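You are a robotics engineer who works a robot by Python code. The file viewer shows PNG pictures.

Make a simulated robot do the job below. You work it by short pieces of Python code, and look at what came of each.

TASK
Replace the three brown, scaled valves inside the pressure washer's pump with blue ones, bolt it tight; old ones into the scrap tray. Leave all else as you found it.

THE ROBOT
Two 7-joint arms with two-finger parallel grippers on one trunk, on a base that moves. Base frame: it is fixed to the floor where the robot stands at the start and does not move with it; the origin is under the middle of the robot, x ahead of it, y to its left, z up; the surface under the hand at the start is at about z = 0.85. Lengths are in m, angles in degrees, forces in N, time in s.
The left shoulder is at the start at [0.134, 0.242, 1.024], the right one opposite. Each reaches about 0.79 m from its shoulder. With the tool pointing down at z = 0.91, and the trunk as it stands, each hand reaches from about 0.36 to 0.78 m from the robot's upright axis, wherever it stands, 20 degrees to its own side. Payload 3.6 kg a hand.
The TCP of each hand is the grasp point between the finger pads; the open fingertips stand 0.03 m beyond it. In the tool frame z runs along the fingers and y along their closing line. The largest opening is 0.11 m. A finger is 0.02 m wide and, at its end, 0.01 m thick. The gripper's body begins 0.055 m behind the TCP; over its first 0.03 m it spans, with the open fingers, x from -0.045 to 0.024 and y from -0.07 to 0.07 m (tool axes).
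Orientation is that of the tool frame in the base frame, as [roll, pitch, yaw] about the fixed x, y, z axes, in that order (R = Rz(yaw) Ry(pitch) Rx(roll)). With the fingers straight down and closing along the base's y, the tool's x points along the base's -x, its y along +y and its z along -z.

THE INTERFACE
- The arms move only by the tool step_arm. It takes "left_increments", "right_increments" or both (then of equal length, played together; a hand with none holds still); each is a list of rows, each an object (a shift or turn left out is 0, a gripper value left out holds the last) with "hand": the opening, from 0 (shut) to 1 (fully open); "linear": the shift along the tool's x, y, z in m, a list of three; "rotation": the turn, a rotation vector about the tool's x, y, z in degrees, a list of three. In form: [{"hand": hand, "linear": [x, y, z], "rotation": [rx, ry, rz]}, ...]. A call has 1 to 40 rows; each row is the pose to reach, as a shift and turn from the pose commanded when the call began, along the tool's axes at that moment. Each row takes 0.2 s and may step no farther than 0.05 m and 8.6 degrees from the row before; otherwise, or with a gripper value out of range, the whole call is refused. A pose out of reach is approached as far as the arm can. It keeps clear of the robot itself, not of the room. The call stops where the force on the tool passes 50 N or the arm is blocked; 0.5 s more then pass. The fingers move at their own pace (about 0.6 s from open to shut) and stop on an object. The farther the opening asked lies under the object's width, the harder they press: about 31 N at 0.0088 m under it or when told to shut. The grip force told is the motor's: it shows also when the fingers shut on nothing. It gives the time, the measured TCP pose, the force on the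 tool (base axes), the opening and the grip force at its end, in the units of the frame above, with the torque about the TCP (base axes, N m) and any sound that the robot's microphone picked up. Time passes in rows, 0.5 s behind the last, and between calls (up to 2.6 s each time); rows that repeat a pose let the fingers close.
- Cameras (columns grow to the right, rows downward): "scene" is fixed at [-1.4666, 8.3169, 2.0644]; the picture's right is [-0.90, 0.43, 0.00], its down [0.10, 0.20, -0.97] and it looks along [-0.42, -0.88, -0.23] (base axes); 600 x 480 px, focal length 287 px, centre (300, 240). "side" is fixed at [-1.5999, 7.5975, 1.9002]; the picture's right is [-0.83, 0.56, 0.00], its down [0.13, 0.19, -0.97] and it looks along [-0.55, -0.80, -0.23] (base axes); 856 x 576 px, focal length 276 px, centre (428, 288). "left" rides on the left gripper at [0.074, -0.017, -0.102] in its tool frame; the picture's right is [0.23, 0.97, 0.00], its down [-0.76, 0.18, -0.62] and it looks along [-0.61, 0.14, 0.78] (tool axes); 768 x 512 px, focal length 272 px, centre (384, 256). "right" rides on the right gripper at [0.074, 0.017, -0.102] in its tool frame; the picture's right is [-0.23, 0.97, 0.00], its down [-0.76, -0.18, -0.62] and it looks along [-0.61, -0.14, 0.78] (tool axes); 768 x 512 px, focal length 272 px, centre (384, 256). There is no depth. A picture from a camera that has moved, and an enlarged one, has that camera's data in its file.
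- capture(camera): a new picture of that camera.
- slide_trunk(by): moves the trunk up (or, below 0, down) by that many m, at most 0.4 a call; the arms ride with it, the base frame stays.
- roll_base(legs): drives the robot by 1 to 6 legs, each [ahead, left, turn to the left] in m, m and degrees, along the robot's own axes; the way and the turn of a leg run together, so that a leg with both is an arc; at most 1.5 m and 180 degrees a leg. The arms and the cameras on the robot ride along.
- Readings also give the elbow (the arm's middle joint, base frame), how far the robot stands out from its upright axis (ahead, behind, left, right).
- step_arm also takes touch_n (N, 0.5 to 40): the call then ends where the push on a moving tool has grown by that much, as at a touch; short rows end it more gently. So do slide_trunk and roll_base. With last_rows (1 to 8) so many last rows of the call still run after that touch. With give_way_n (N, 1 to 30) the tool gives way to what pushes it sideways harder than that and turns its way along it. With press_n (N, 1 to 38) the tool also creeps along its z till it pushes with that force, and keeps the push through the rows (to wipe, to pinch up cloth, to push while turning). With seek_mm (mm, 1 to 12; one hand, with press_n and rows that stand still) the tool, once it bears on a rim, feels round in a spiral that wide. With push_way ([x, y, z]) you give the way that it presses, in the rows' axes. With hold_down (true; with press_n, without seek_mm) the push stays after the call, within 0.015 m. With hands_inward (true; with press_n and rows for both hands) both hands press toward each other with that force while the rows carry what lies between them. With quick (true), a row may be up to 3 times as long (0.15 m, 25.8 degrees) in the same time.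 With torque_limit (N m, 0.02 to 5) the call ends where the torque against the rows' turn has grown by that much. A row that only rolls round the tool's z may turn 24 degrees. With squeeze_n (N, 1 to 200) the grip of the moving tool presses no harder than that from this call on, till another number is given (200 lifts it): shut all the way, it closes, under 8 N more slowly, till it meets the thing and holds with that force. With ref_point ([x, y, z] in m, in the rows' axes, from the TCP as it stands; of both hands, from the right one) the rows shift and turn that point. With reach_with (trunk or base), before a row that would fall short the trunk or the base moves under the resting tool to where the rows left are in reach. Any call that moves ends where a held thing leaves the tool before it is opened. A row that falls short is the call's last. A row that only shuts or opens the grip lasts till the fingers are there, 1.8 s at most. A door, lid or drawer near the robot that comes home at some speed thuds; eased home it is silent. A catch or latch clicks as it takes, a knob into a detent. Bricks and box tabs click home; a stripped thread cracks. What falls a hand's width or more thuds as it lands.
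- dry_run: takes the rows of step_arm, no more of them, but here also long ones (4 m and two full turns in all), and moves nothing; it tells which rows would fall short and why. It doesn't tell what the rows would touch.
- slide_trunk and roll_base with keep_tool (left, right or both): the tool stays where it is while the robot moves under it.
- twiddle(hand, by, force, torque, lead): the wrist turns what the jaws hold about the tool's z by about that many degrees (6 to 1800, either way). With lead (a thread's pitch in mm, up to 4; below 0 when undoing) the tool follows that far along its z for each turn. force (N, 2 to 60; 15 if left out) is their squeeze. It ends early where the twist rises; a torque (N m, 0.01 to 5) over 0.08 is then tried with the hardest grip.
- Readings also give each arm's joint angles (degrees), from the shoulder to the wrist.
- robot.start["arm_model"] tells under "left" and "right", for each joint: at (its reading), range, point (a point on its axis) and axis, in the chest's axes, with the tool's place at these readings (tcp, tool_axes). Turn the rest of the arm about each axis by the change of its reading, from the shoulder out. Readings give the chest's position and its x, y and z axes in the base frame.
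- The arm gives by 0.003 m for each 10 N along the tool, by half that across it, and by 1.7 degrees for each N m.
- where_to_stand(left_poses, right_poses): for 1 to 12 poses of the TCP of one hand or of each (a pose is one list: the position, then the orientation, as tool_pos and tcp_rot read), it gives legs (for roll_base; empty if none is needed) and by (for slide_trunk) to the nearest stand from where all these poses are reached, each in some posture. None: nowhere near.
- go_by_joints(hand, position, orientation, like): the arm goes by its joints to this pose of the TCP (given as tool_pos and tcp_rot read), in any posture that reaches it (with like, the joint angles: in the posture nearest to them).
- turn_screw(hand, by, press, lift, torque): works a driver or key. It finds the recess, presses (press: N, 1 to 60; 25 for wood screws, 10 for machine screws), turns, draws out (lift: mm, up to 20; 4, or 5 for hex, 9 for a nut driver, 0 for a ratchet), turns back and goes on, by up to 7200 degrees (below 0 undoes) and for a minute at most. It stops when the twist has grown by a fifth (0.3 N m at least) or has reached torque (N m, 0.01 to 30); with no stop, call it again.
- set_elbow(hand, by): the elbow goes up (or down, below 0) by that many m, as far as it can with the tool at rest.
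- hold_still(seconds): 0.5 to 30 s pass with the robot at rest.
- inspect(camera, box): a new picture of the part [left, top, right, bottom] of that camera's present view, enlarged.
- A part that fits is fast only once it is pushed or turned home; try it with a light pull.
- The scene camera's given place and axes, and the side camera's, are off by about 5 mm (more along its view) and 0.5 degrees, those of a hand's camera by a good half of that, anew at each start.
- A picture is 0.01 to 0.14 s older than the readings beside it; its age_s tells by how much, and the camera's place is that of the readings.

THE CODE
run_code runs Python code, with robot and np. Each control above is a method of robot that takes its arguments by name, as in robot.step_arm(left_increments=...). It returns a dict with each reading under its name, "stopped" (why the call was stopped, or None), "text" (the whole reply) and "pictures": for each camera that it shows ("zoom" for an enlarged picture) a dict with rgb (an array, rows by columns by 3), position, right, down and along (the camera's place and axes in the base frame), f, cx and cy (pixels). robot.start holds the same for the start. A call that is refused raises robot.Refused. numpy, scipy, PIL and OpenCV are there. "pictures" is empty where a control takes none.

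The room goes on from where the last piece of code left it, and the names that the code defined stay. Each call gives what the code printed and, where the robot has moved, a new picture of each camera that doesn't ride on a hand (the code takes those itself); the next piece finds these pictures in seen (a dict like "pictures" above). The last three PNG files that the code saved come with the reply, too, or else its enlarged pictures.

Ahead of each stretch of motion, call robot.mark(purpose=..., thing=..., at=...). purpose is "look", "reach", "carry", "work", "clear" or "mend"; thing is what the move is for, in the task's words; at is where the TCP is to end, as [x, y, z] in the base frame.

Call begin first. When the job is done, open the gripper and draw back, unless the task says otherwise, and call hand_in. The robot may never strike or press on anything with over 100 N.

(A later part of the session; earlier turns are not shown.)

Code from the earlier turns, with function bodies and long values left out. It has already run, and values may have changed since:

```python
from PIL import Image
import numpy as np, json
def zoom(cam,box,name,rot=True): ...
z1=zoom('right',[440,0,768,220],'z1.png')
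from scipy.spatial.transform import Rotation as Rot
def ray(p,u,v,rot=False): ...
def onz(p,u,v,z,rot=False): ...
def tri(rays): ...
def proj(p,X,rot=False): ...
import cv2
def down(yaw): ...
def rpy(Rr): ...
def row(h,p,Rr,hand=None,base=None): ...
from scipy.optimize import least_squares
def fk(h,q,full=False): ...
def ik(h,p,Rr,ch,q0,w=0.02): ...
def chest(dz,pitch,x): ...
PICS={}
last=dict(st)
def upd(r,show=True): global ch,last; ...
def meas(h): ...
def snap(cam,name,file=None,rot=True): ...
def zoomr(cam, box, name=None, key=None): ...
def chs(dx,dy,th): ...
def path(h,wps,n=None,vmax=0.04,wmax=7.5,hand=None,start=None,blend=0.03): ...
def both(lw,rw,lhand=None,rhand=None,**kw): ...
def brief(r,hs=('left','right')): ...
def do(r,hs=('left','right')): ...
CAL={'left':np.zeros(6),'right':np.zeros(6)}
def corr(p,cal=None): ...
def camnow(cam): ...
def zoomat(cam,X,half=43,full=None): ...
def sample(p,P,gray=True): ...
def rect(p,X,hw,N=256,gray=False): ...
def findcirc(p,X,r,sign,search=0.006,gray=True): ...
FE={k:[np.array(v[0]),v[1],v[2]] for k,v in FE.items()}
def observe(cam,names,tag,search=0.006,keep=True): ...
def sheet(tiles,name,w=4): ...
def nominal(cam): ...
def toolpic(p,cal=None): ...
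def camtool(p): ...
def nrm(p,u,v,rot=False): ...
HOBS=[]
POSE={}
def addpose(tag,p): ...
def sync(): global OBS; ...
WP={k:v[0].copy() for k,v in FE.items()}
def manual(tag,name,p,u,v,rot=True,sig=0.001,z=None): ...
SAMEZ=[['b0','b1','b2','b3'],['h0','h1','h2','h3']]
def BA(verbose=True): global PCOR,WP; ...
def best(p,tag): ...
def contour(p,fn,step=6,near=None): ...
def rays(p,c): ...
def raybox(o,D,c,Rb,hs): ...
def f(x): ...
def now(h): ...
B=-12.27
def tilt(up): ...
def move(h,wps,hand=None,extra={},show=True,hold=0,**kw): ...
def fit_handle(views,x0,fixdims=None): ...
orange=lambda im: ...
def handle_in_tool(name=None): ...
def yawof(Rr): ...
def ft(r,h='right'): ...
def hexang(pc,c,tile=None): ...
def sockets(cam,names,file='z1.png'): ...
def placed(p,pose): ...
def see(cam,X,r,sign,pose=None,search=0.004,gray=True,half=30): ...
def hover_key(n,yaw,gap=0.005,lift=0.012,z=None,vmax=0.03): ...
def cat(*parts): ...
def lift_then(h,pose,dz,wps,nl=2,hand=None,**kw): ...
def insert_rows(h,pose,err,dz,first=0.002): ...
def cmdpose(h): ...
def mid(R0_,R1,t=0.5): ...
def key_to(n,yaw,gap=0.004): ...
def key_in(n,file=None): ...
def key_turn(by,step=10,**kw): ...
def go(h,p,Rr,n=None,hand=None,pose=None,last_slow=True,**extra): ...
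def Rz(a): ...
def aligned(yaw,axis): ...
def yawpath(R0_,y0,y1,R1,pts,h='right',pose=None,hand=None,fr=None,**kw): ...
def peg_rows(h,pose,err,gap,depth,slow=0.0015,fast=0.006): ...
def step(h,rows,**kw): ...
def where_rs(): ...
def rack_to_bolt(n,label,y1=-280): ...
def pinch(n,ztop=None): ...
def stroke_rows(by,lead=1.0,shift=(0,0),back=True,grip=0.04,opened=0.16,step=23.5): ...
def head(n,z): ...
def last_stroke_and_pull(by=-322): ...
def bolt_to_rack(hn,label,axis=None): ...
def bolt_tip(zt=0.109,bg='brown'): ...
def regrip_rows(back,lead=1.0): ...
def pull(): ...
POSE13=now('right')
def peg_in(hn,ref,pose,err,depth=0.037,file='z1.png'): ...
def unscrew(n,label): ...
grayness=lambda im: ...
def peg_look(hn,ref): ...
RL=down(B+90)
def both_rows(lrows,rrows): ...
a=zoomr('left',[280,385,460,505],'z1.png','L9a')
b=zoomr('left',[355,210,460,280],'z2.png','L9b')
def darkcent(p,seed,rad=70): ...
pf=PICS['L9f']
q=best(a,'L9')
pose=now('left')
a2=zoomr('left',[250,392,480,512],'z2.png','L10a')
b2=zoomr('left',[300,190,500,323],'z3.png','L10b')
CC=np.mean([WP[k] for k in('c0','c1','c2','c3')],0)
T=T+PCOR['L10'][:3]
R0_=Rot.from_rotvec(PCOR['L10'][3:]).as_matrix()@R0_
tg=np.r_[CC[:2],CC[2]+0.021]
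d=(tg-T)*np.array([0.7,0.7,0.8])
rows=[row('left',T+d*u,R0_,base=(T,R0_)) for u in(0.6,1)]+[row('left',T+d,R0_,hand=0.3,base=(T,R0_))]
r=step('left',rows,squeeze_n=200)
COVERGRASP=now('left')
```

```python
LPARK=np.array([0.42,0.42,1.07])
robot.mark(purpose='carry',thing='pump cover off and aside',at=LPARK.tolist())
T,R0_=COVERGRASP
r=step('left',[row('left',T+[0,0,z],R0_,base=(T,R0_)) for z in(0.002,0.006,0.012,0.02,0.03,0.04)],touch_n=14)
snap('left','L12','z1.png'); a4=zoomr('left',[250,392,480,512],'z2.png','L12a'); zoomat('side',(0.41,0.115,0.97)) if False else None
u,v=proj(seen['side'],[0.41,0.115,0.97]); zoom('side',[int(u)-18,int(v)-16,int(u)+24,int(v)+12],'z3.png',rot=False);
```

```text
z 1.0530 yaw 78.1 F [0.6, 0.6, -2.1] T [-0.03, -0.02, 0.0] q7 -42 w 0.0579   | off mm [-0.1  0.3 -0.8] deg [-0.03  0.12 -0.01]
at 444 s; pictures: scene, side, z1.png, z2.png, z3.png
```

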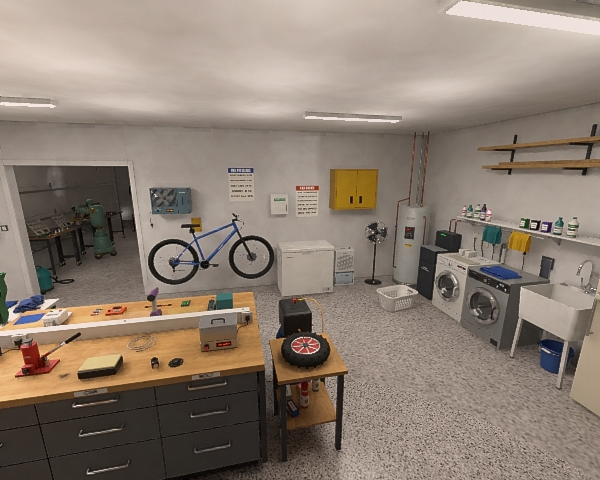

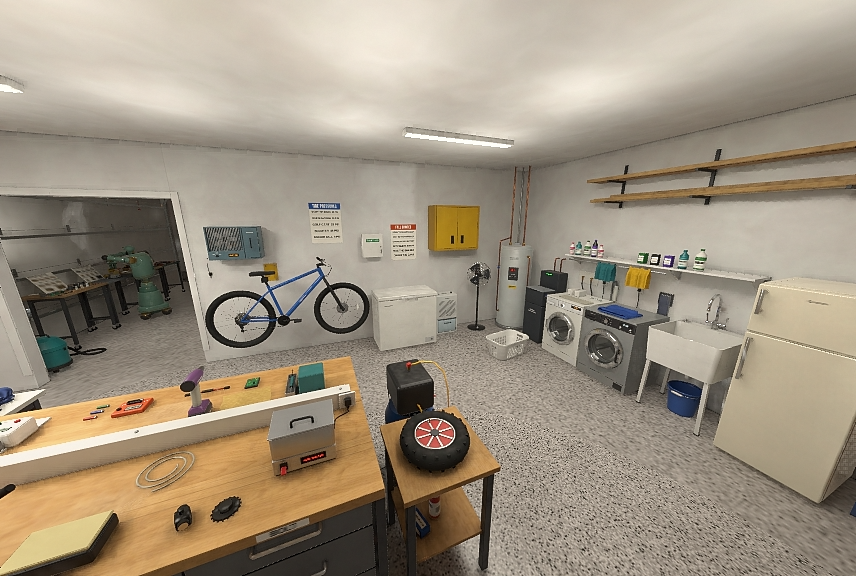

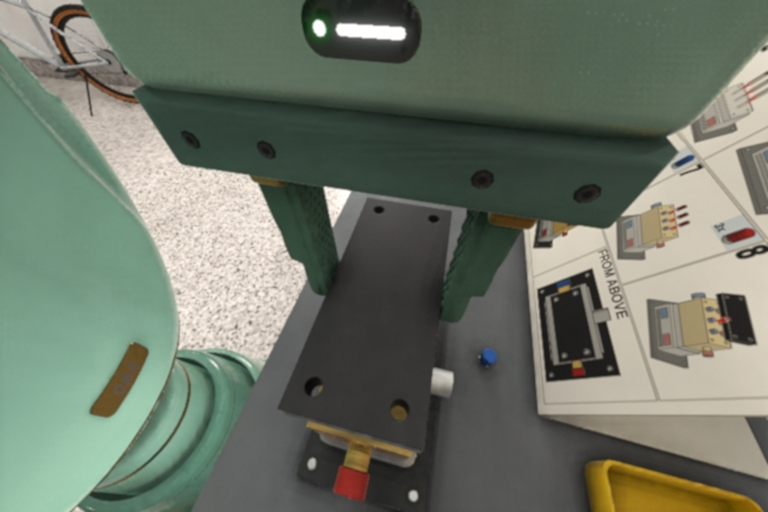

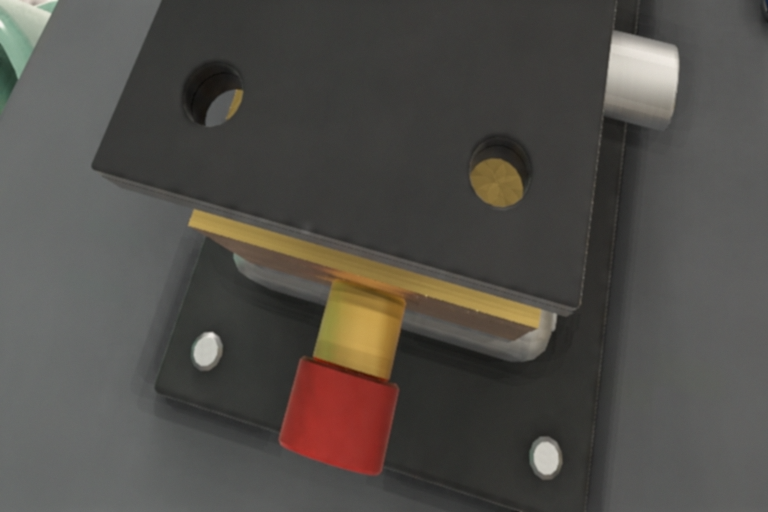

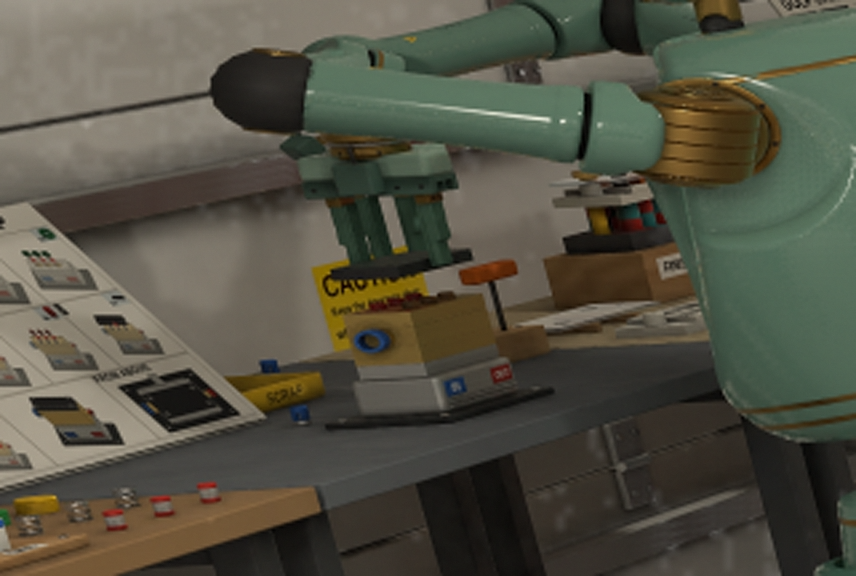

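```python
ex=np.array([np.cos(np.radians(B)),np.sin(np.radians(B)),0]); ey=np.array([-ex[1],ex[0],0])
pl_=now('left'); pr_=now('right'); RV=down(B-180)
lrows=path('left',[(pl_[0]+[0.005,0.05,0.015],pl_[1]),(LPARK,pl_[1])],start=pl_,vmax=0.035)
rt=np.r_[CC[:2],1.05]-ex*0.012-ey*0.03
rrows=path('right',[((0.45,-0.06,1.06),mid(pr_[1],RV,0.6)),(rt,RV)],start=pr_,vmax=0.03,hand=0.2)
kw=both_rows(lrows,rrows); print(len(lrows),len(rrows),robot.dry_run(**kw)['text'])
robot.mark(purpose='reach',thing='brown valves (cover held aside)',at=rt.tolist())
r=do(robot.step_arm(**kw))
snap('right','R15','z1.png'); zoomr('right',[320,270,545,420],'z2.png','R15m');
```

```text
11 15 every row is in reach
clock: 447.2
left_tool_pos: [0.4179, 0.4195, 1.071]
left_tcp_rot: [-180.0, 0.0, -102.0]
left_contact_force: [-0.1, -0.3, -2.3]
left_wrist_torque: [0.0, -0.01, -0.03]
left_grip_width: 0.0579
left_grip_force: 31.3
left_joint angles: [128.0, 70.0, -107.0, 122.2, -114.3, 114.8, -88.8]
right_tool_pos: [0.3906, 0.0913, 1.0484]
right_tcp_rot: [-179.8, -0.4, -12.3]
right_contact_force: [0.6, -0.4, -0.2]
right_wrist_torque: [0.0, 0.02, 0.03]
right_grip_width: 0.0218
right_grip_force: 0.0
right_joint angles: [115.0, 15.5, -94.4, 112.8, -107.4, 101.4, 76.8]
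left joints allow a turn about the tool's z of: [80.0, -290.0]
right joints allow a turn about the tool's z of: [130.0, -250.0]
at 447 s; pictures: scene, side, z1.png, z2.png
```

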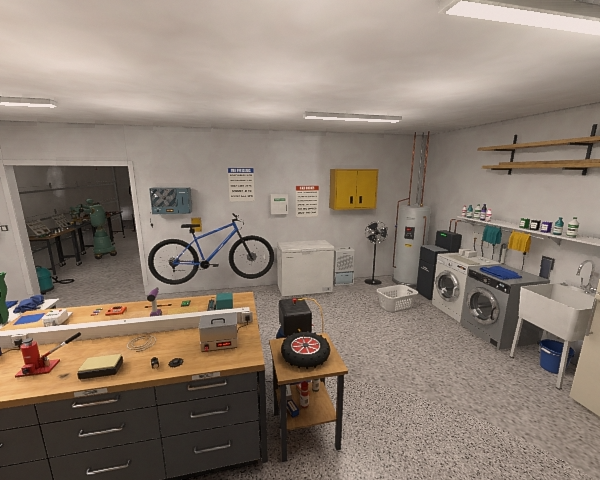

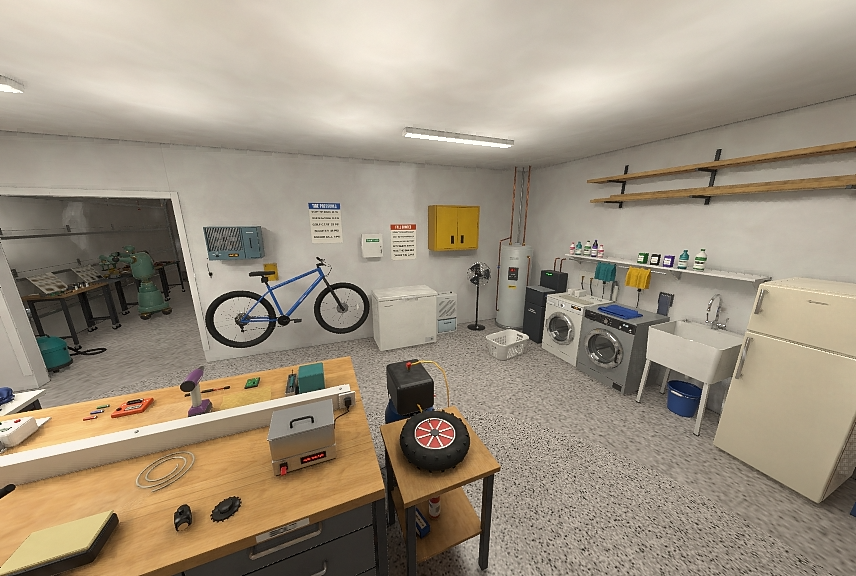

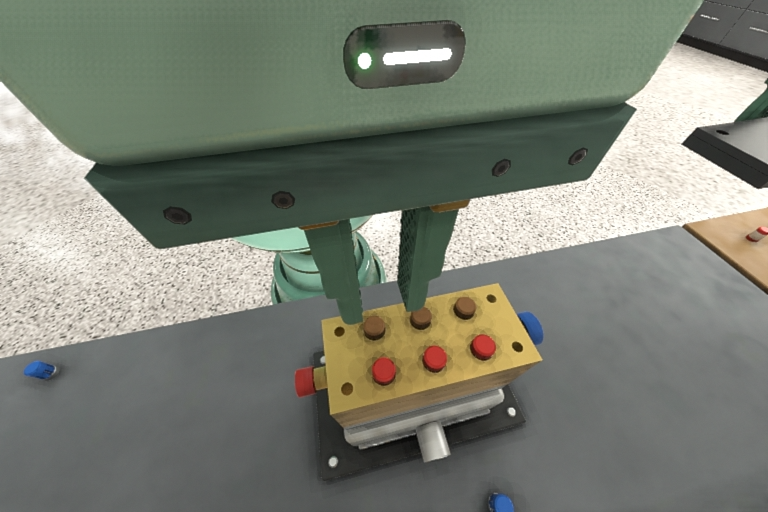

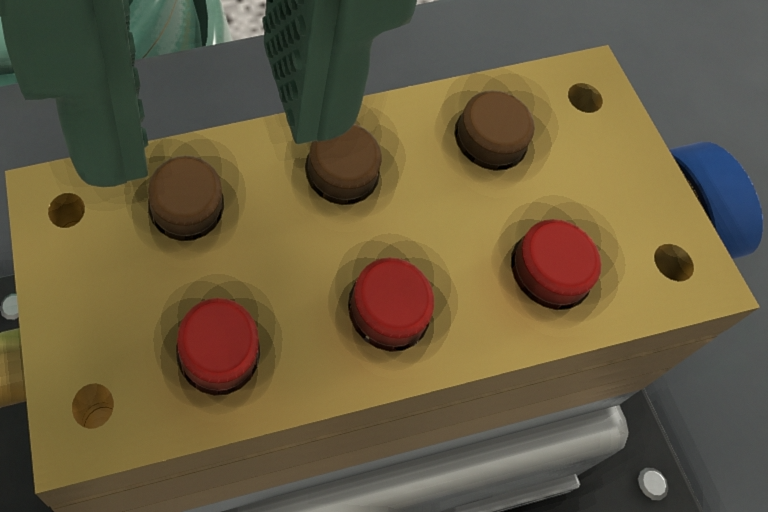

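```python
pose=now('right'); ZM=0.9797
for i in range(4):
    FE['m%d'%i]=[np.r_[WP['b%d'%i][:2],ZM],0.0034,-1]; WP['m%d'%i]=FE['m%d'%i][0].copy()
def locate(cam='right',names=('m0','m1','m2','m3'),tiles=None,show=True):
    """pose of the hand, set right by the fixed holes in view"""
    pose=now(cam); A=[];Bv=[]
    for n in names:
        try: c,rr_,res,im=see(cam,WP[n],FE[n][1],FE[n][2],pose,search=0.003)
        except Exception as e_: continue
        if tiles is not None: tiles.append(im)
        if res<0.06 and abs(rr_-FE[n][1])<0.0003: A.append(c); Bv.append(WP[n])
    if not A: print('no landmark'); return pose
    A=np.array(A);Bv=np.array(Bv); C=pose[0]+pose[1]@toolpic({'cam':cam})['position']; hgt=C[2]-A[0,2]
    def f(x):
        P=C[:2]+(A[:,:2]-C[:2])*(1+x[2]/hgt); P=(P-pose[0][:2])@Rz(x[3])[:2,:2].T+pose[0][:2]+x[:2]
        return np.r_[(P-Bv[:,:2]).ravel()/0.0001,x[:3]/0.0007,x[3]/0.12]
    x=least_squares(f,np.zeros(4),x_scale=[1e-3]*3+[0.1]).x
    if show: print('landmarks',len(A),'pose fix mm',np.round(x[:3]*1e3,2),'yaw %.2f'%x[3],'res',np.round(np.abs(f(x)[:-4]).max()*0.1,2))
    return pose[0]+x[:3],Rz(x[3])@pose[1]
tiles=[]; pose=locate(tiles=tiles)
q=placed(PICS['R15m'],pose)
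tops=[(185,190),(345,158),(498,122),(218,336),(394,295),(561,255)]
for z in (0.984,0.986,0.988):
    P=np.array([onz(q,*t,z,True) for t in tops])-CC; print(z,np.round(P@ex*1e3,1),np.round(P@ey*1e3,1))
fronts=[(186,240),(343,204),(493,170),(218,394),(391,350),(556,309)]
P=np.array([onz(q,*t,ZM,True) for t in fronts])-CC; print('bore front',np.round(P@ex*1e3,1),np.round(P@ey*1e3,1))
P=np.array([onz(q,*t,ZM,True) for t in ((177,355),(260,355),(348,310),(433,310))])-CC; print('bore sides',np.round(P@ex*1e3,1),np.round(P@ey*1e3,1))
P=np.array([onz(q,*t,0.986,True) for t in ((178,338),(259,338))])-CC; print('top sides',np.round(P@ex*1e3,1),np.round(P@ey*1e3,1))
sheet(tiles,'z1.png'); zoomr('right',[352,305,400,345],'z2.png','R15v'); zoomr('right',[475,480,529,512],'z3.png','R15v1');
```

```text
landmarks 4 pose fix mm [ 1.59 -0.68  1.66] yaw -0.00 res 0.05
0.984 [-14.8 -14.2 -14.8  12.9  13.1  13.2] [-31.9   0.1  32.7 -31.8   0.5  32.9]
0.986 [-13.9 -13.4 -13.9  13.4  13.7  13.7] [-32.   -0.4  31.8 -31.9  -0.   32. ]
0.988 [-13.1 -12.5 -13.   14.   14.2  14.3] [-32.1  -0.9  30.9 -32.   -0.5  31.1]
bore front [-6.8 -6.9 -6.9 21.  20.9 21. ] [-33.5  -2.2  29.3 -33.7  -2.2  29.4]
bore sides [13.2 16.5 12.6 16.1] [-39.3 -25.   -7.5   7.6]
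top sides [12.2 15.3] [-38.7 -25.1]
at 447 s; pictures: z1.png, z2.png, z3.png
```

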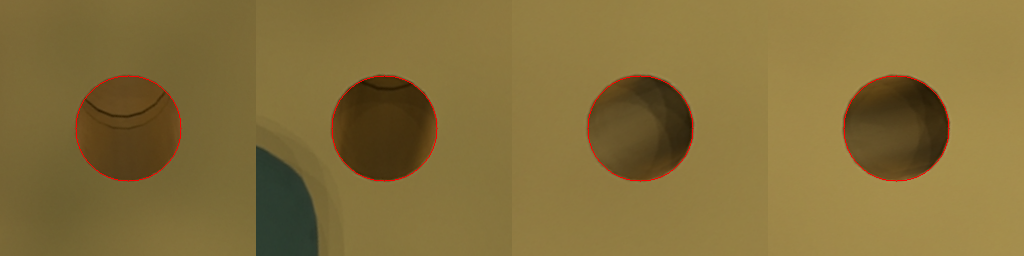

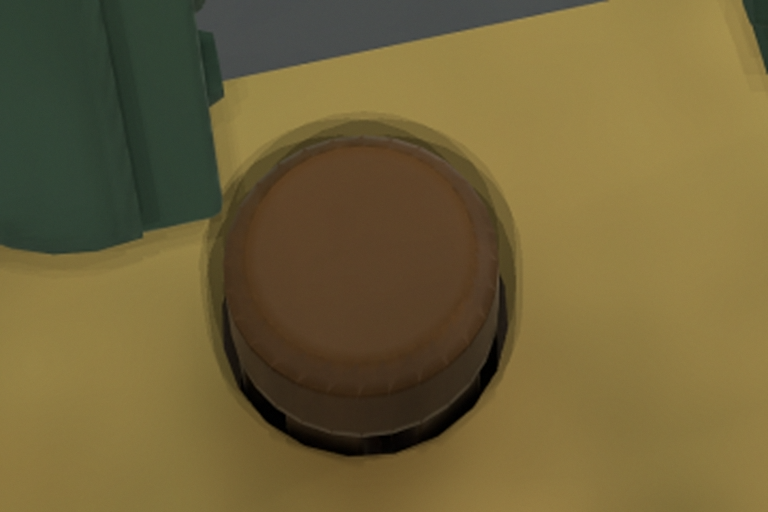

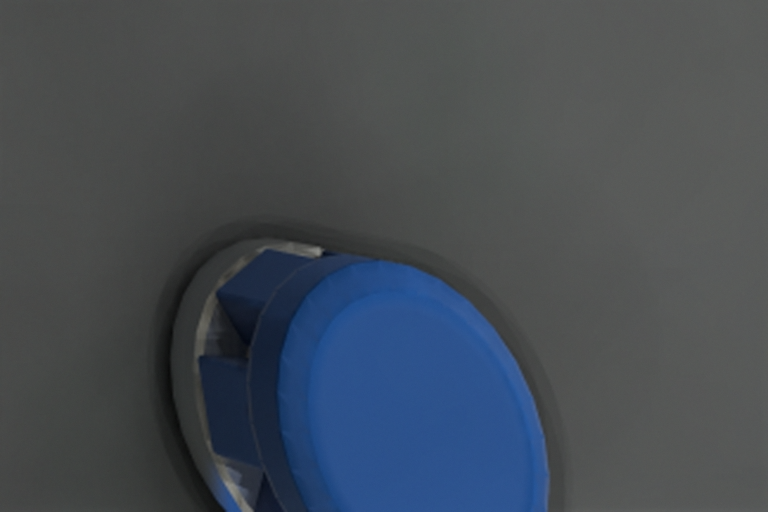

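```python
for i in range(3):
    WP['v%d'%i]=np.r_[(CC-ex*0.014+ey*0.032*(i-1))[:2],ZM]
def P_(k): 
    p=PICS[k]; t1,R1=p['tool']; t2,R2_=camtool(p); return placed(p,(0.5*(t1+t2),Rot.from_matrix([R1,R2_]).mean().as_matrix()))
# tray rim corners (turned pictures)
for a_,b_,c_ in (((443,232),(570,304),None),((531,262),(668,287),None),((513,321),(689,481),None)):
    pass
T1=tri([ray(P_('R10'),443,231,True),ray(P_('R12'),668,285,True)]); T2=tri([ray(P_('R10'),517,316,True),ray(P_('R12'),690,481,True),ray(P_('R8'),150,410,True)]); T3=tri([ray(P_('R10'),531,262,True),ray(P_('R9'),563,222,True),ray(P_('R0'),395,281)])
print(T1,T2,T3)
print('sheet',onz(P_('R12'),522,293,0.85,True),onz(P_('R12'),667,273,0.85,True),tri([ray(P_('L3'),759,104,True),ray(P_('L1'),489,200,True)]))
blue=lambda im:(im[...,2]>1.5*im[...,0])&(im[...,2]>45)
def fitvalve(views,x0,H=None):
    """upright valve from the outlines of its blue part"""
    def f(x):
        out=[]
        for o,D in views:
            t0=(D@(np.r_[x[:2],x[2]]-o)); ts=t0[:,None]+np.linspace(-0.02,0.03,201); P=o+ts[...,None]*D[:,None,:]
            dr=np.hypot(P[...,0]-x[0],P[...,1]-x[1])-(x[3]-0.001); dz=np.maximum(P[...,2]-(x[2]-0.001),(x[2]-x[4])-P[...,2])
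            sd=np.hypot(np.maximum(dr,0),np.maximum(dz,0))+np.minimum(np.maximum(dr,dz),0)
            out.append((sd.min(1)-0.001)*1e3)
        return np.r_[np.concatenate(out),0 if H is None else (x[2]-H)*1e5]
    s=least_squares(f,x0,x_scale=1e-3,loss='cauchy',f_scale=0.15); return s.x,np.median(np.abs(s.fun))
vw=[rays(placed(PICS['R13v3'],POSE13),contour(PICS['R13v3'],blue,4)),rays(best(PICS['R3v3'],'R3'),contour(PICS['R3v3'],blue,4))]
print('near valve',fitvalve(vw,[0.237,-0.217,0.87,0.007,0.015]))
print(tri([ray(P_('R14'),184,329,True),ray(P_('R10'),655,298,True),ray(P_('R13'),133,410,True)]),tri([ray(P_('R14'),541,246,True),ray(P_('R15'),36,370,True),ray(P_('R3'),613,359,True)]),tri([ray(P_('R6'),493,479,True),ray(P_('L9'),497,351,True),ray(P_('R12'),469,265,True)]))
```

```text
(array([0.6845, 0.0274, 0.881 ]), [0.002978812413235853, 0.002978812413235864]) (array([ 0.5586, -0.0948,  0.8677]), [0.004773541805484304, 0.0038121039208043766, 0.001202996078346349]) (array([ 0.6612, -0.1165,  0.8758]), [0.0011093199558492146, 0.0008292493234829968, 0.0017825226267809287])
sheet [0.5633 0.0869 0.85  ] [0.7448 0.0402 0.85  ] (array([0.6947, 0.0562, 1.1156]), [0.002602603657089937, 0.002602603657089967])
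near valve (array([ 0.2384, -0.2203,  0.8732,  0.0068,  0.0144]), np.float64(0.11402185408265894))
(array([ 0.6538, -0.2983,  0.8658]), [0.0014945285509154064, 0.002078200348304407, 0.0013787080986747376]) (array([ 0.2348, -0.2207,  0.8662]), [0.0014117285817095034, 0.0014959478003699965, 0.001072547401732605]) (array([0.5172, 0.135 , 0.8693]), [0.00013751370165025273, 0.00017368017214834338, 0.0002470417176831839])
at 447 s; pictures: none, as the robot has not moved
```

```python
def down_to(p,Rr,pose,hand=None,touch=3,us=(0.25,0.55,0.78,0.92,1)):
    T,R0_=pose
    rows=[row('right',T+(np.array(p)-T)*np.array([min(1,u*1.7)]*2+[u]),mid(R0_,Rr,min(1,u*1.7)),hand,base=pose) for u in us]
    return step('right',rows,touch_n=touch)
def grab_old(n,pose):
    tg=WP[n]+[0,0,0.0312]
    robot.mark(purpose='reach',thing='brown valve',at=tg.tolist())
    down_to(tg,RV,pose,hand=0.19)
    pose=locate(); print('bore in tool',np.round(pose[1].T@(WP[n]-pose[0])*1e3,1))
    d=(tg-pose[0]); d=np.where(np.abs(d)>0.0005,d*0.7,0)
    r=step('right',[row('right',pose[0]+d,pose[1],base=pose),row('right',pose[0]+d,pose[1],0.0,base=pose)],squeeze_n=200)
    assert 0.011<r['right_grip_width']<0.0155
    robot.mark(purpose='work',thing='draw the brown valve out of its bore',at=(tg+[0,0,0.03]).tolist())
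    pose=cmdpose('right')
    r=step('right',[row('right',pose[0]+[0,0,z],pose[1],base=pose) for z in(0.002,0.005,0.009,0.014,0.02,0.026,0.03)],touch_n=25)
    return r
r=grab_old('v0',pose)
snap('right','R16','z1.png'); zoomr('right',[330,275,435,345],'z2.png','R16v');
```

```text
z 1.0098 yaw 167.9 F [1.5, 0.3, -1.3] T [-0.01, 0.02, -0.02] q7 80 w 0.0218   | off mm [ 1.2 -1.5  0.7] deg [0.3  0.18 0.14]
landmarks 3 pose fix mm [ 0.87 -0.71  1.58] yaw 0.03 res 0.05
bore in tool [-0.7 -1.3 31.9]
z 1.0097 yaw 167.8 F [-0.3, 1.8, 0.3] T [0.06, -0.02, 0.0] q7 79 w 0.0124   | off mm [ 0.8 -0.4  0.6] deg [-0.41  0.17  0.03]
z 1.0384 yaw 167.8 F [-0.5, 0.9, -0.2] T [-0.01, 0.03, 0.02] q7 77 w 0.0124   | off mm [-0.4 -0.6 -1.5] deg [-0.06 -0.04 -0.04]
at 452 s; pictures: scene, side, z1.png, z2.png
```

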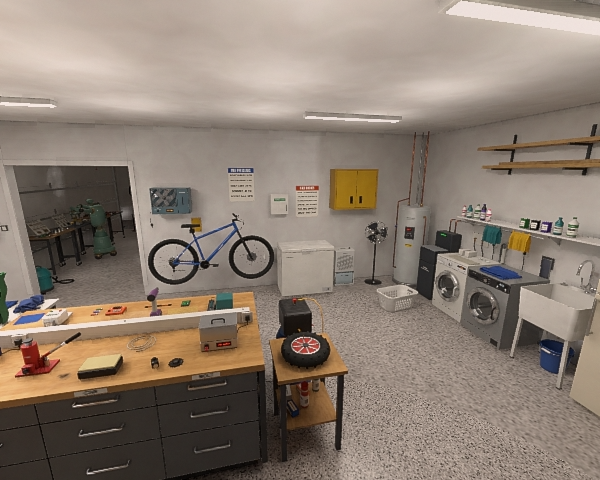

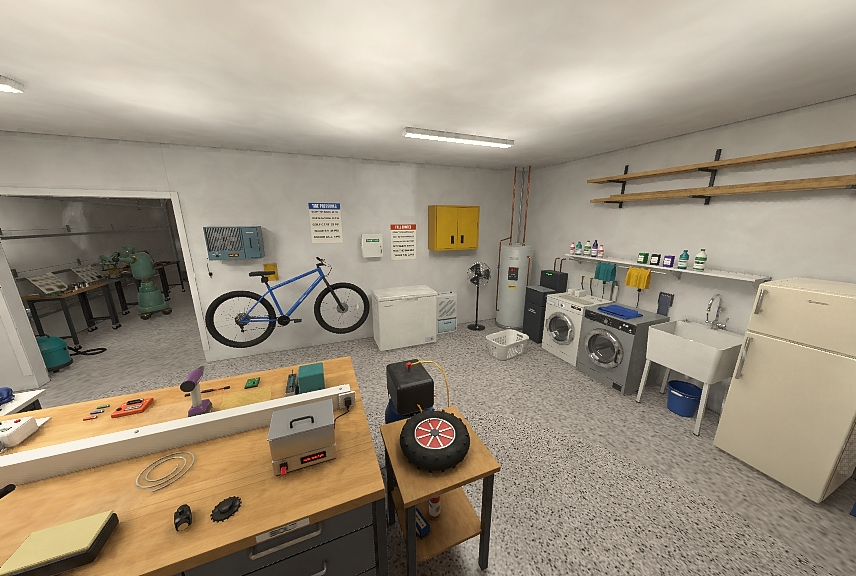

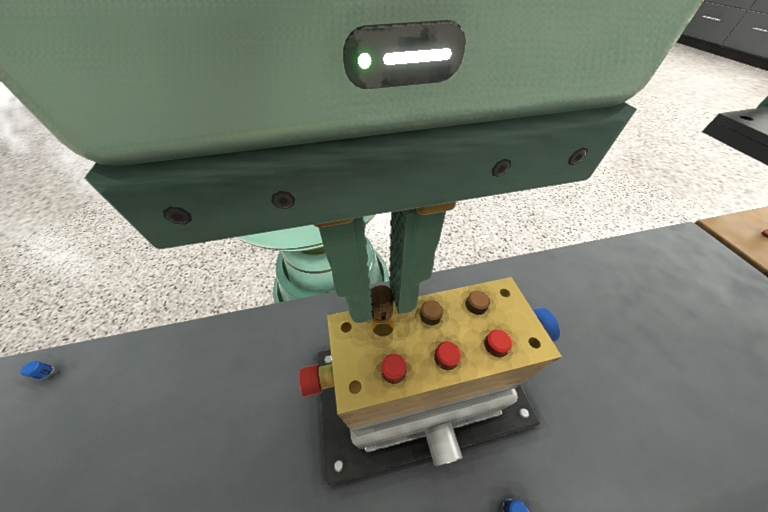

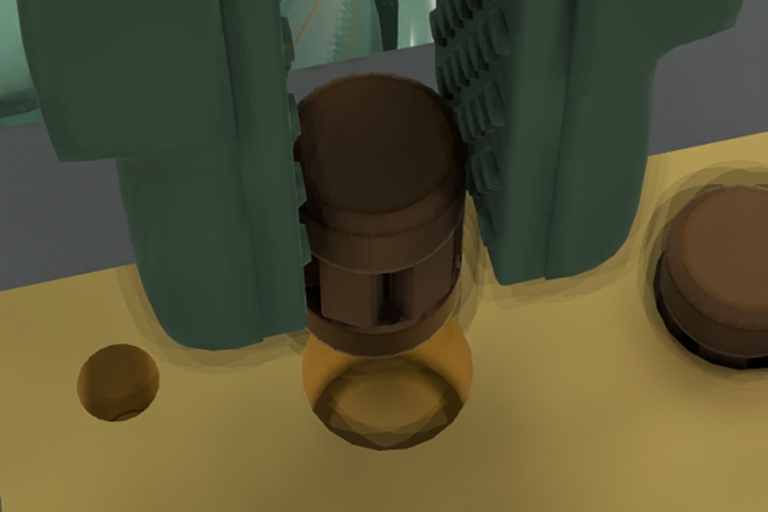

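```python
ZM=0.9781
for k in('m0','m1','m2','m3','v0','v1','v2'):
    WP[k][2]=ZM
    if k in FE: FE[k][0][2]=ZM
pose=locate(); c,rr_,res,im=see('right',WP['v0'],0.0074,-1,pose,search=0.002); print('bore',c-WP['v0'],rr_,res)
qt=toolpic(PICS['R16v'])
for nm,uv,x in(('top',(380,143),0),('cap low',(383,273),0.0066),('bottom',(385,356),0.0066)):
    o,d=ray(qt,*uv,True); print(nm,np.round((o+d*(x-o[0])/d[0])*1e3,1))
TRAY=np.array([0.621,-0.034,0.853]); SPOTS=[TRAY-ex*0.015-ey*0.04,TRAY+ex*0.015-ey*0.02,TRAY-ex*0.018-ey*0.002]
def to_tray(k,zrel=None):
    pose=now('right'); T,R0_=pose; s=SPOTS[k]
    robot.mark(purpose='carry',thing='brown valve to the scrap tray',at=(s+[0,0,0.046]).tolist())
    h=s+[0,0,0.056 if zrel is None else zrel]
    rows=path('right',[(T+(h-T)*[0.35,0.35,0]+[0,0,0.003],RV),(h+[0,0,0.045],RV),(h,RV)],start=pose,vmax=0.035,blend=0.03)
    t=robot.dry_run(right_increments=rows)['text']; assert t=='every row is in reach',t
    return step('right',rows)
to_tray(0); snap('right','R17','z1.png')
pose=now('right')
r=step('right',[row('right',pose[0]-[0,0,z],pose[1],base=pose) for z in np.arange(0.003,0.0185,0.0015)],touch_n=2)
zoomr('right',[330,275,435,345],'z2.png');
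```

```text
landmarks 4 pose fix mm [-0.09  0.33  0.2 ] yaw 0.04 res 0.03
bore [ 0.0002 -0.      0.    ] 0.007410649933592047 0.04186800190046852
top [ 0.  -0.5 23.1]
cap low [ 6.6  0.9 30.1]
bottom [ 6.6  0.8 44.2]
z 0.9093 yaw 167.5 F [-0.9, -0.4, 0.0] T [-0.03, -0.03, -0.02] q7 34 w 0.0124   | off mm [-0.5 -0.   0.5] deg [ 0.07 -0.11 -0.23]
z 0.8996 yaw 167.5 F [0.0, 0.6, 0.6] T [-0.01, -0.01, 0.01] q7 34 w 0.0124 stopped in row 8 (right hand): the force on the tool changed by as much as  | off mm [-0.5 -0.3  7.7] deg [ 0.04  0.11 -0.02]
at 457 s; pictures: scene, side, z1.png, z2.png
```

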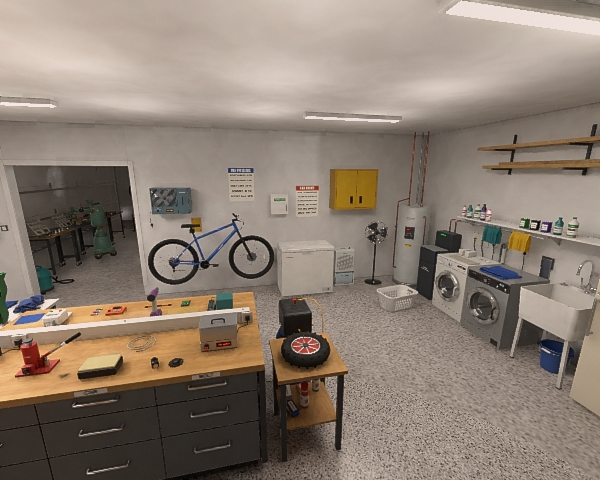

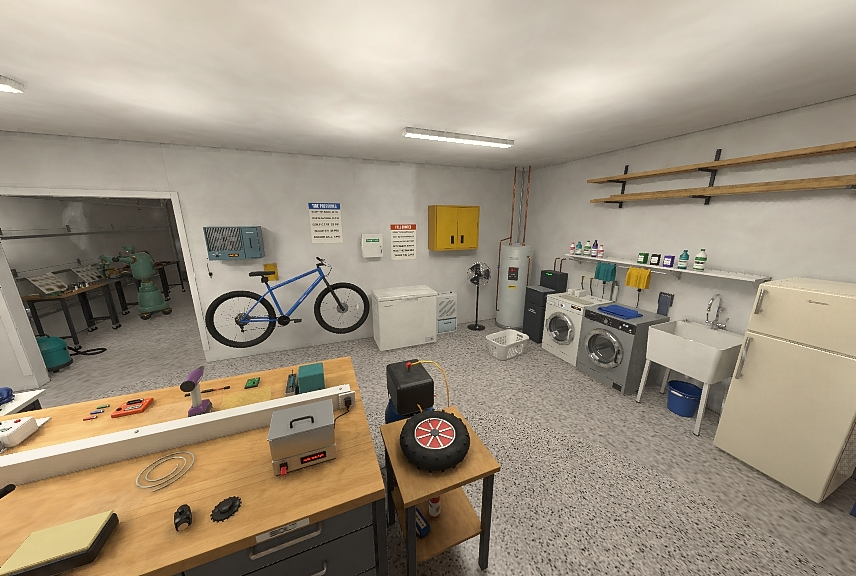

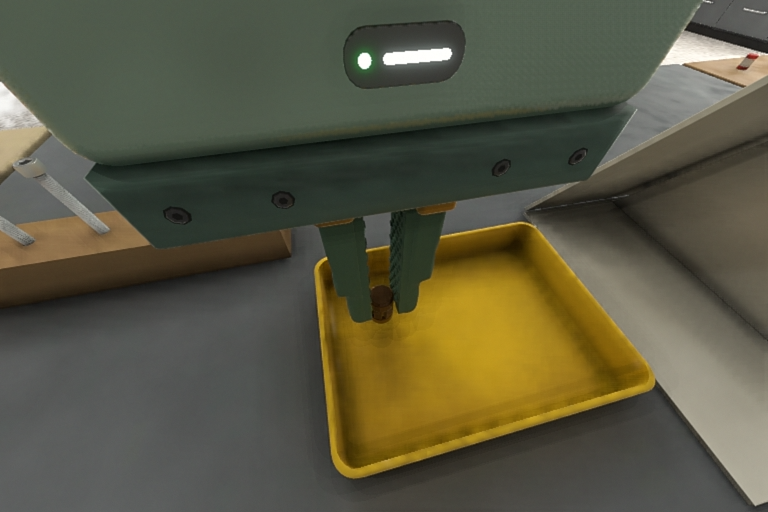

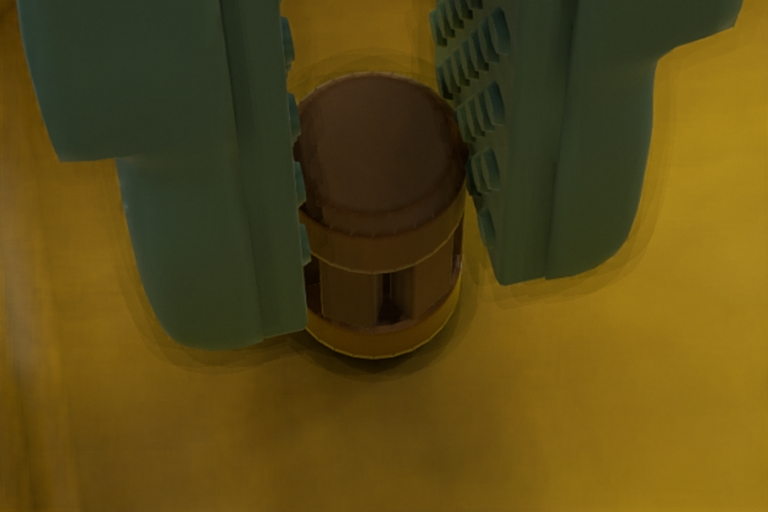

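```python
BV={'far':np.array([0.6538,-0.2983,0.872]),'near':np.array([0.2368,-0.2205,0.872]),'back':np.array([0.5172,0.135,0.872])}
def to_blue(k,via=(),Rr=None,dry=False):
    Rr=RV if Rr is None else Rr
    pose=now('right'); T,R0_=pose; h=BV[k]+[0,0,0.04]
    rows=[{'hand':0.24}]+path('right',[(T+[0,0,0.04],R0_)]+[(v,Rr) for v in via]+[(h+[0,0,0.025],Rr),(h,Rr)],start=pose,vmax=0.035,blend=0.02,hand=0.24)
    t=robot.dry_run(right_increments=rows)['text']; print(t)
    if dry or t!='every row is in reach': return None
    robot.mark(purpose='reach',thing='blue valve',at=(BV[k]+[0,0,0.0245]).tolist())
    return step('right',rows)
pose=now('right'); print(robot.dry_run(right_increments=[row('right',BV['far']+[0,0,z],RV,base=pose) for z in(0.06,0.024)])['text'])
r=to_blue('far')
snap('right','R18','z1.png'); zoomr('right',[330,275,435,345],'z2.png','R18v');
```

```text
every row is in reach
every row is in reach
z 0.9161 yaw 168.6 F [-7.6, 1.8, -4.2] T [-0.05, -0.47, -0.1] q7 -6 w 0.0265 stopped in row 12 (right hand): the force on the tool passed its limit at | off mm [ 0.2 -2.9  4.4] deg [-2.08 -2.38  0.84]
at 460 s; hardest force stop 69 N; pictures: scene, side, z1.png, z2.png
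```

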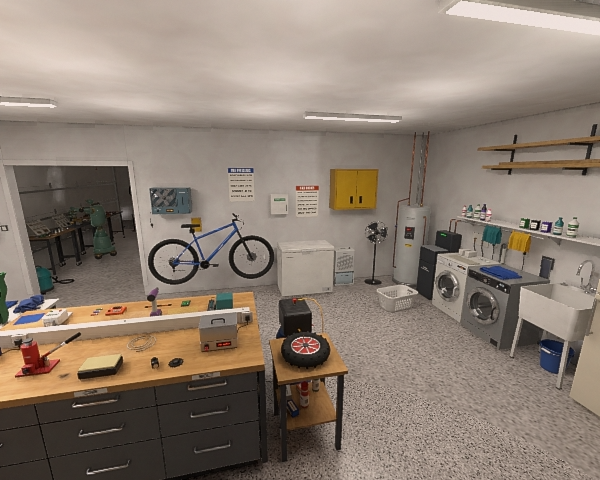

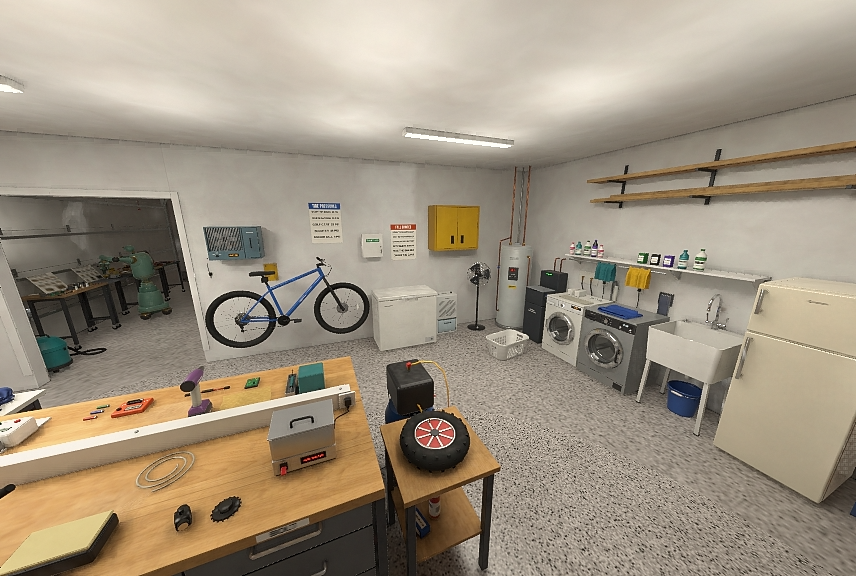

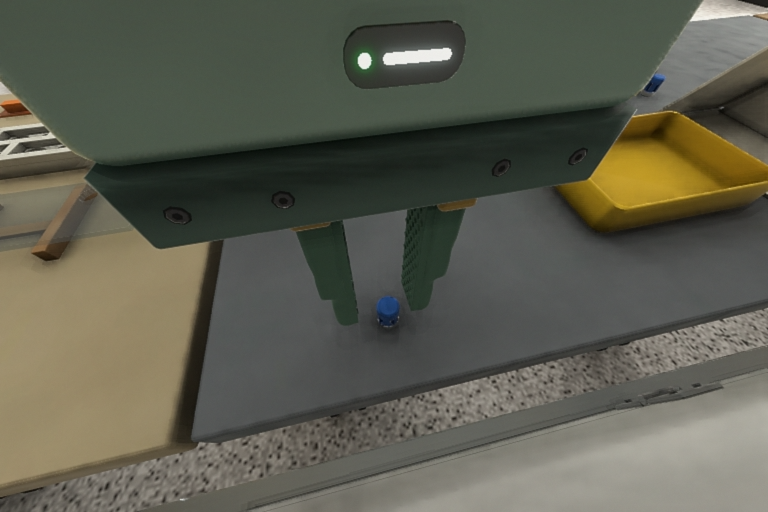

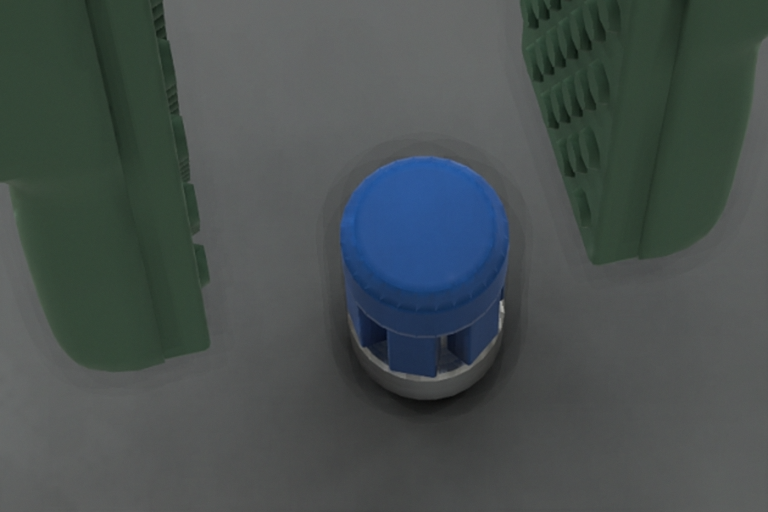

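```python
print(last['text'])
pose=cmdpose('right'); T,R0_=pose; RS=down(B-90); h=BV['far']+[0,0,0.042]
rows=path('right',[(T-ex*0.02+[0,0,0.002],mid(R0_,RS,0.1)),(h-ex*0.016,mid(R0_,RS,0.6)),(h,RS)],start=pose,vmax=0.012,blend=0.005,hand=0.24)
print(len(rows),robot.dry_run(right_increments=rows)['text'])
pose_=now('right'); print(pose_[0],rpy(pose_[1]),T,rpy(R0_))
u,v=proj(seen['side'],[0.7,-0.3,1.0]); zoom('side',[int(u)-24,int(v)-18,int(u)+24,int(v)+14],'z3.png',rot=False);
```

```text
clock: 460.1
left_tool_pos: [0.4173, 0.4186, 1.0713]
left_tcp_rot: [-180.0, 0.0, -102.0]
left_contact_force: [-0.5, 0.0, -3.1]
left_wrist_torque: [0.02, 0.01, -0.01]
left_grip_width: 0.0579
left_grip_force: 30.8
left_joint angles: [128.0, 70.0, -107.0, 122.2, -114.3, 114.8, -88.8]
left_elbow: [0.2137, 0.6249, 1.2341]
right_tool_pos: [0.6541, -0.3022, 0.9161]
right_tcp_rot: [178.4, -2.8, -11.4]
right_contact_force: [-7.6, 1.8, -4.2]
right_wrist_torque: [-0.05, -0.47, -0.1]
right_grip_width: 0.0265
right_grip_force: 0.0
right_joint angles: [98.8, 35.8, -109.8, 44.9, -104.0, 88.2, -6.5]
right_elbow: [0.3647, -0.3043, 1.1682]
right joints allow a turn about the tool's z of: [180.0, -160.0]
trunk travel left (down, up): [-0.294, 0.469]
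robot x, y, heading: [0.0209, 0.1014, -0.3]
stands out: [0.726, 0.294, 0.595, 0.472]
chest position: [0.074, 0.0993, 1.1801]
chest axes: [[0.9883, -0.0006, -0.1528], [0.0006, 1.0, -0.0001], [0.1528, 0.0, 0.9883]]
stops so far: 1, the hardest at 69 N
stopped in row 12 (right hand): the force on the tool passed its limit at 69 N (the readings are from after the stop); the commanded pose is now the measured one
14 every row is in reach
[ 0.654  -0.3012  0.9164] [178.44952115616243, -2.7579810286887176, -11.389221034258355] [ 0.6551 -0.3014  0.9176] [178.37621311836097, -1.9578181441135059, -11.21620217176318]
at 460 s; pictures: scene, side, z3.png
```

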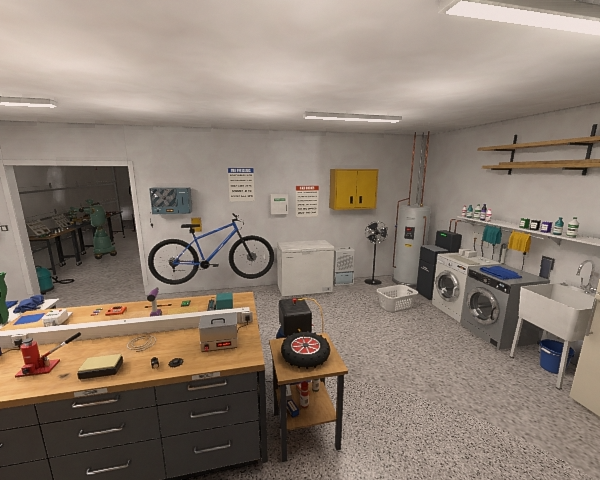

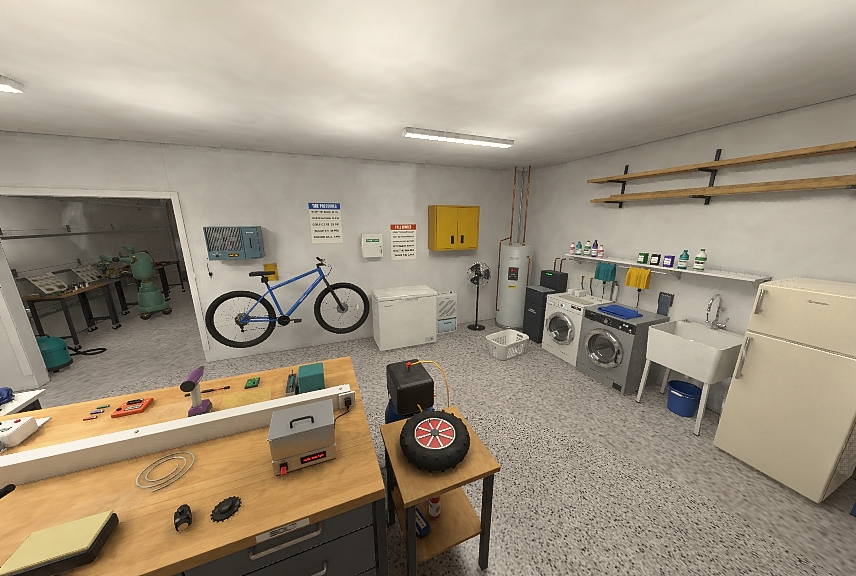

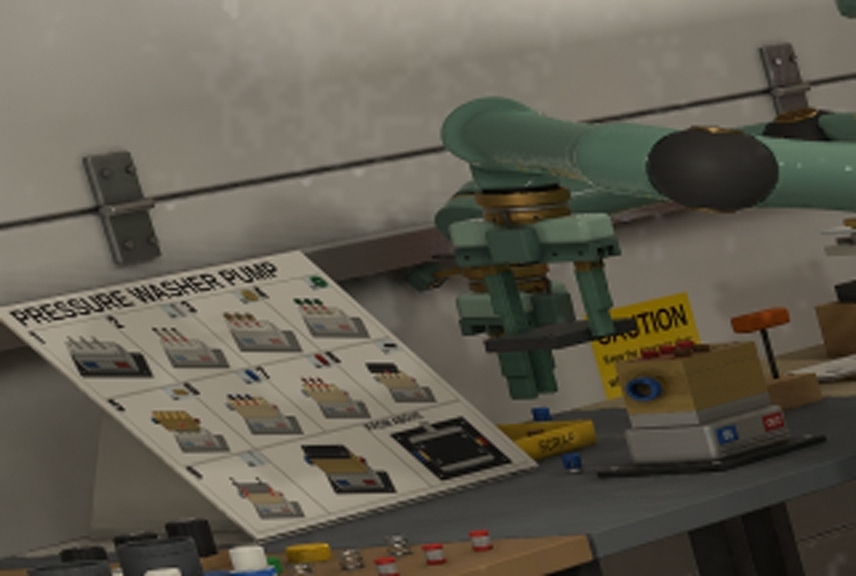

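```python
pose=now('right'); T,R0_=pose
rows=path('right',[(T-ex*0.02,mid(R0_,RS,0.1)),(h-ex*0.016,mid(R0_,RS,0.6)),(h,RS)],start=pose,vmax=0.012,blend=0.005,hand=0.24)
robot.mark(purpose='mend',thing='free the hand camera from the garage door, over the blue valve',at=h.tolist())
r=step('right',rows)
def valve_top(k,ztop=0.872,file=None):
    pose=now('right'); p=zoomat('right',BV[k]-[0,0,0.006],half=30); q=placed(p,pose)
    u,v=proj(q,BV[k]); c=contour(p,blue,3,near=(u,v)); 
    o,D=rays(q,c); P=o+D*((ztop-0.001-o[2])/D[:,2])[:,None]
    # the far half of the outline is the rim of the cap
    away=np.r_[(BV[k]-o)[:2],0]; away/=np.linalg.norm(away); s_=P@away; sel=s_>s_.max()-0.0062
    E=P[sel,:2]; s=least_squares(lambda a:(np.linalg.norm(E-a[:2],axis=1)-a[2])*1e3,np.r_[E.mean(0)-away[:2]*0.004,0.0068],loss='cauchy',f_scale=0.08,x_scale=1e-3)
    c=np.r_[s.x[:2],ztop]; print('valve',c,'r %.2f res %.2f'%(s.x[2]*1e3,np.median(np.abs(s.fun))),'in tool',np.round(pose[1].T@(c-pose[0])*1e3,1))
    if file:
        im=np.ascontiguousarray(rect(q,c-[0,0,0.001],0.02,400).astype(np.uint8)); cv2.circle(im,(200,200),int(s.x[2]/0.02*200),(255,0,0),1); Image.fromarray(im).save(file)
    return pose,c
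pose,c=valve_top('far',file='z2.png'); snap('right','R19','z1.png');
```

```text
z 0.9164 yaw -102.4 F [0.3, 0.4, 0.7] T [0.02, 0.03, -0.01] q7 -104 w 0.0265   | off mm [1.3 0.8 2.7] deg [ 0.48  1.21 -0.12]
valve [ 0.6534 -0.2975  0.872 ] r 6.97 res 0.02 in tool [-0.5 -0.7 44.7]
at 464 s; pictures: scene, side, z2.png, z1.png
```

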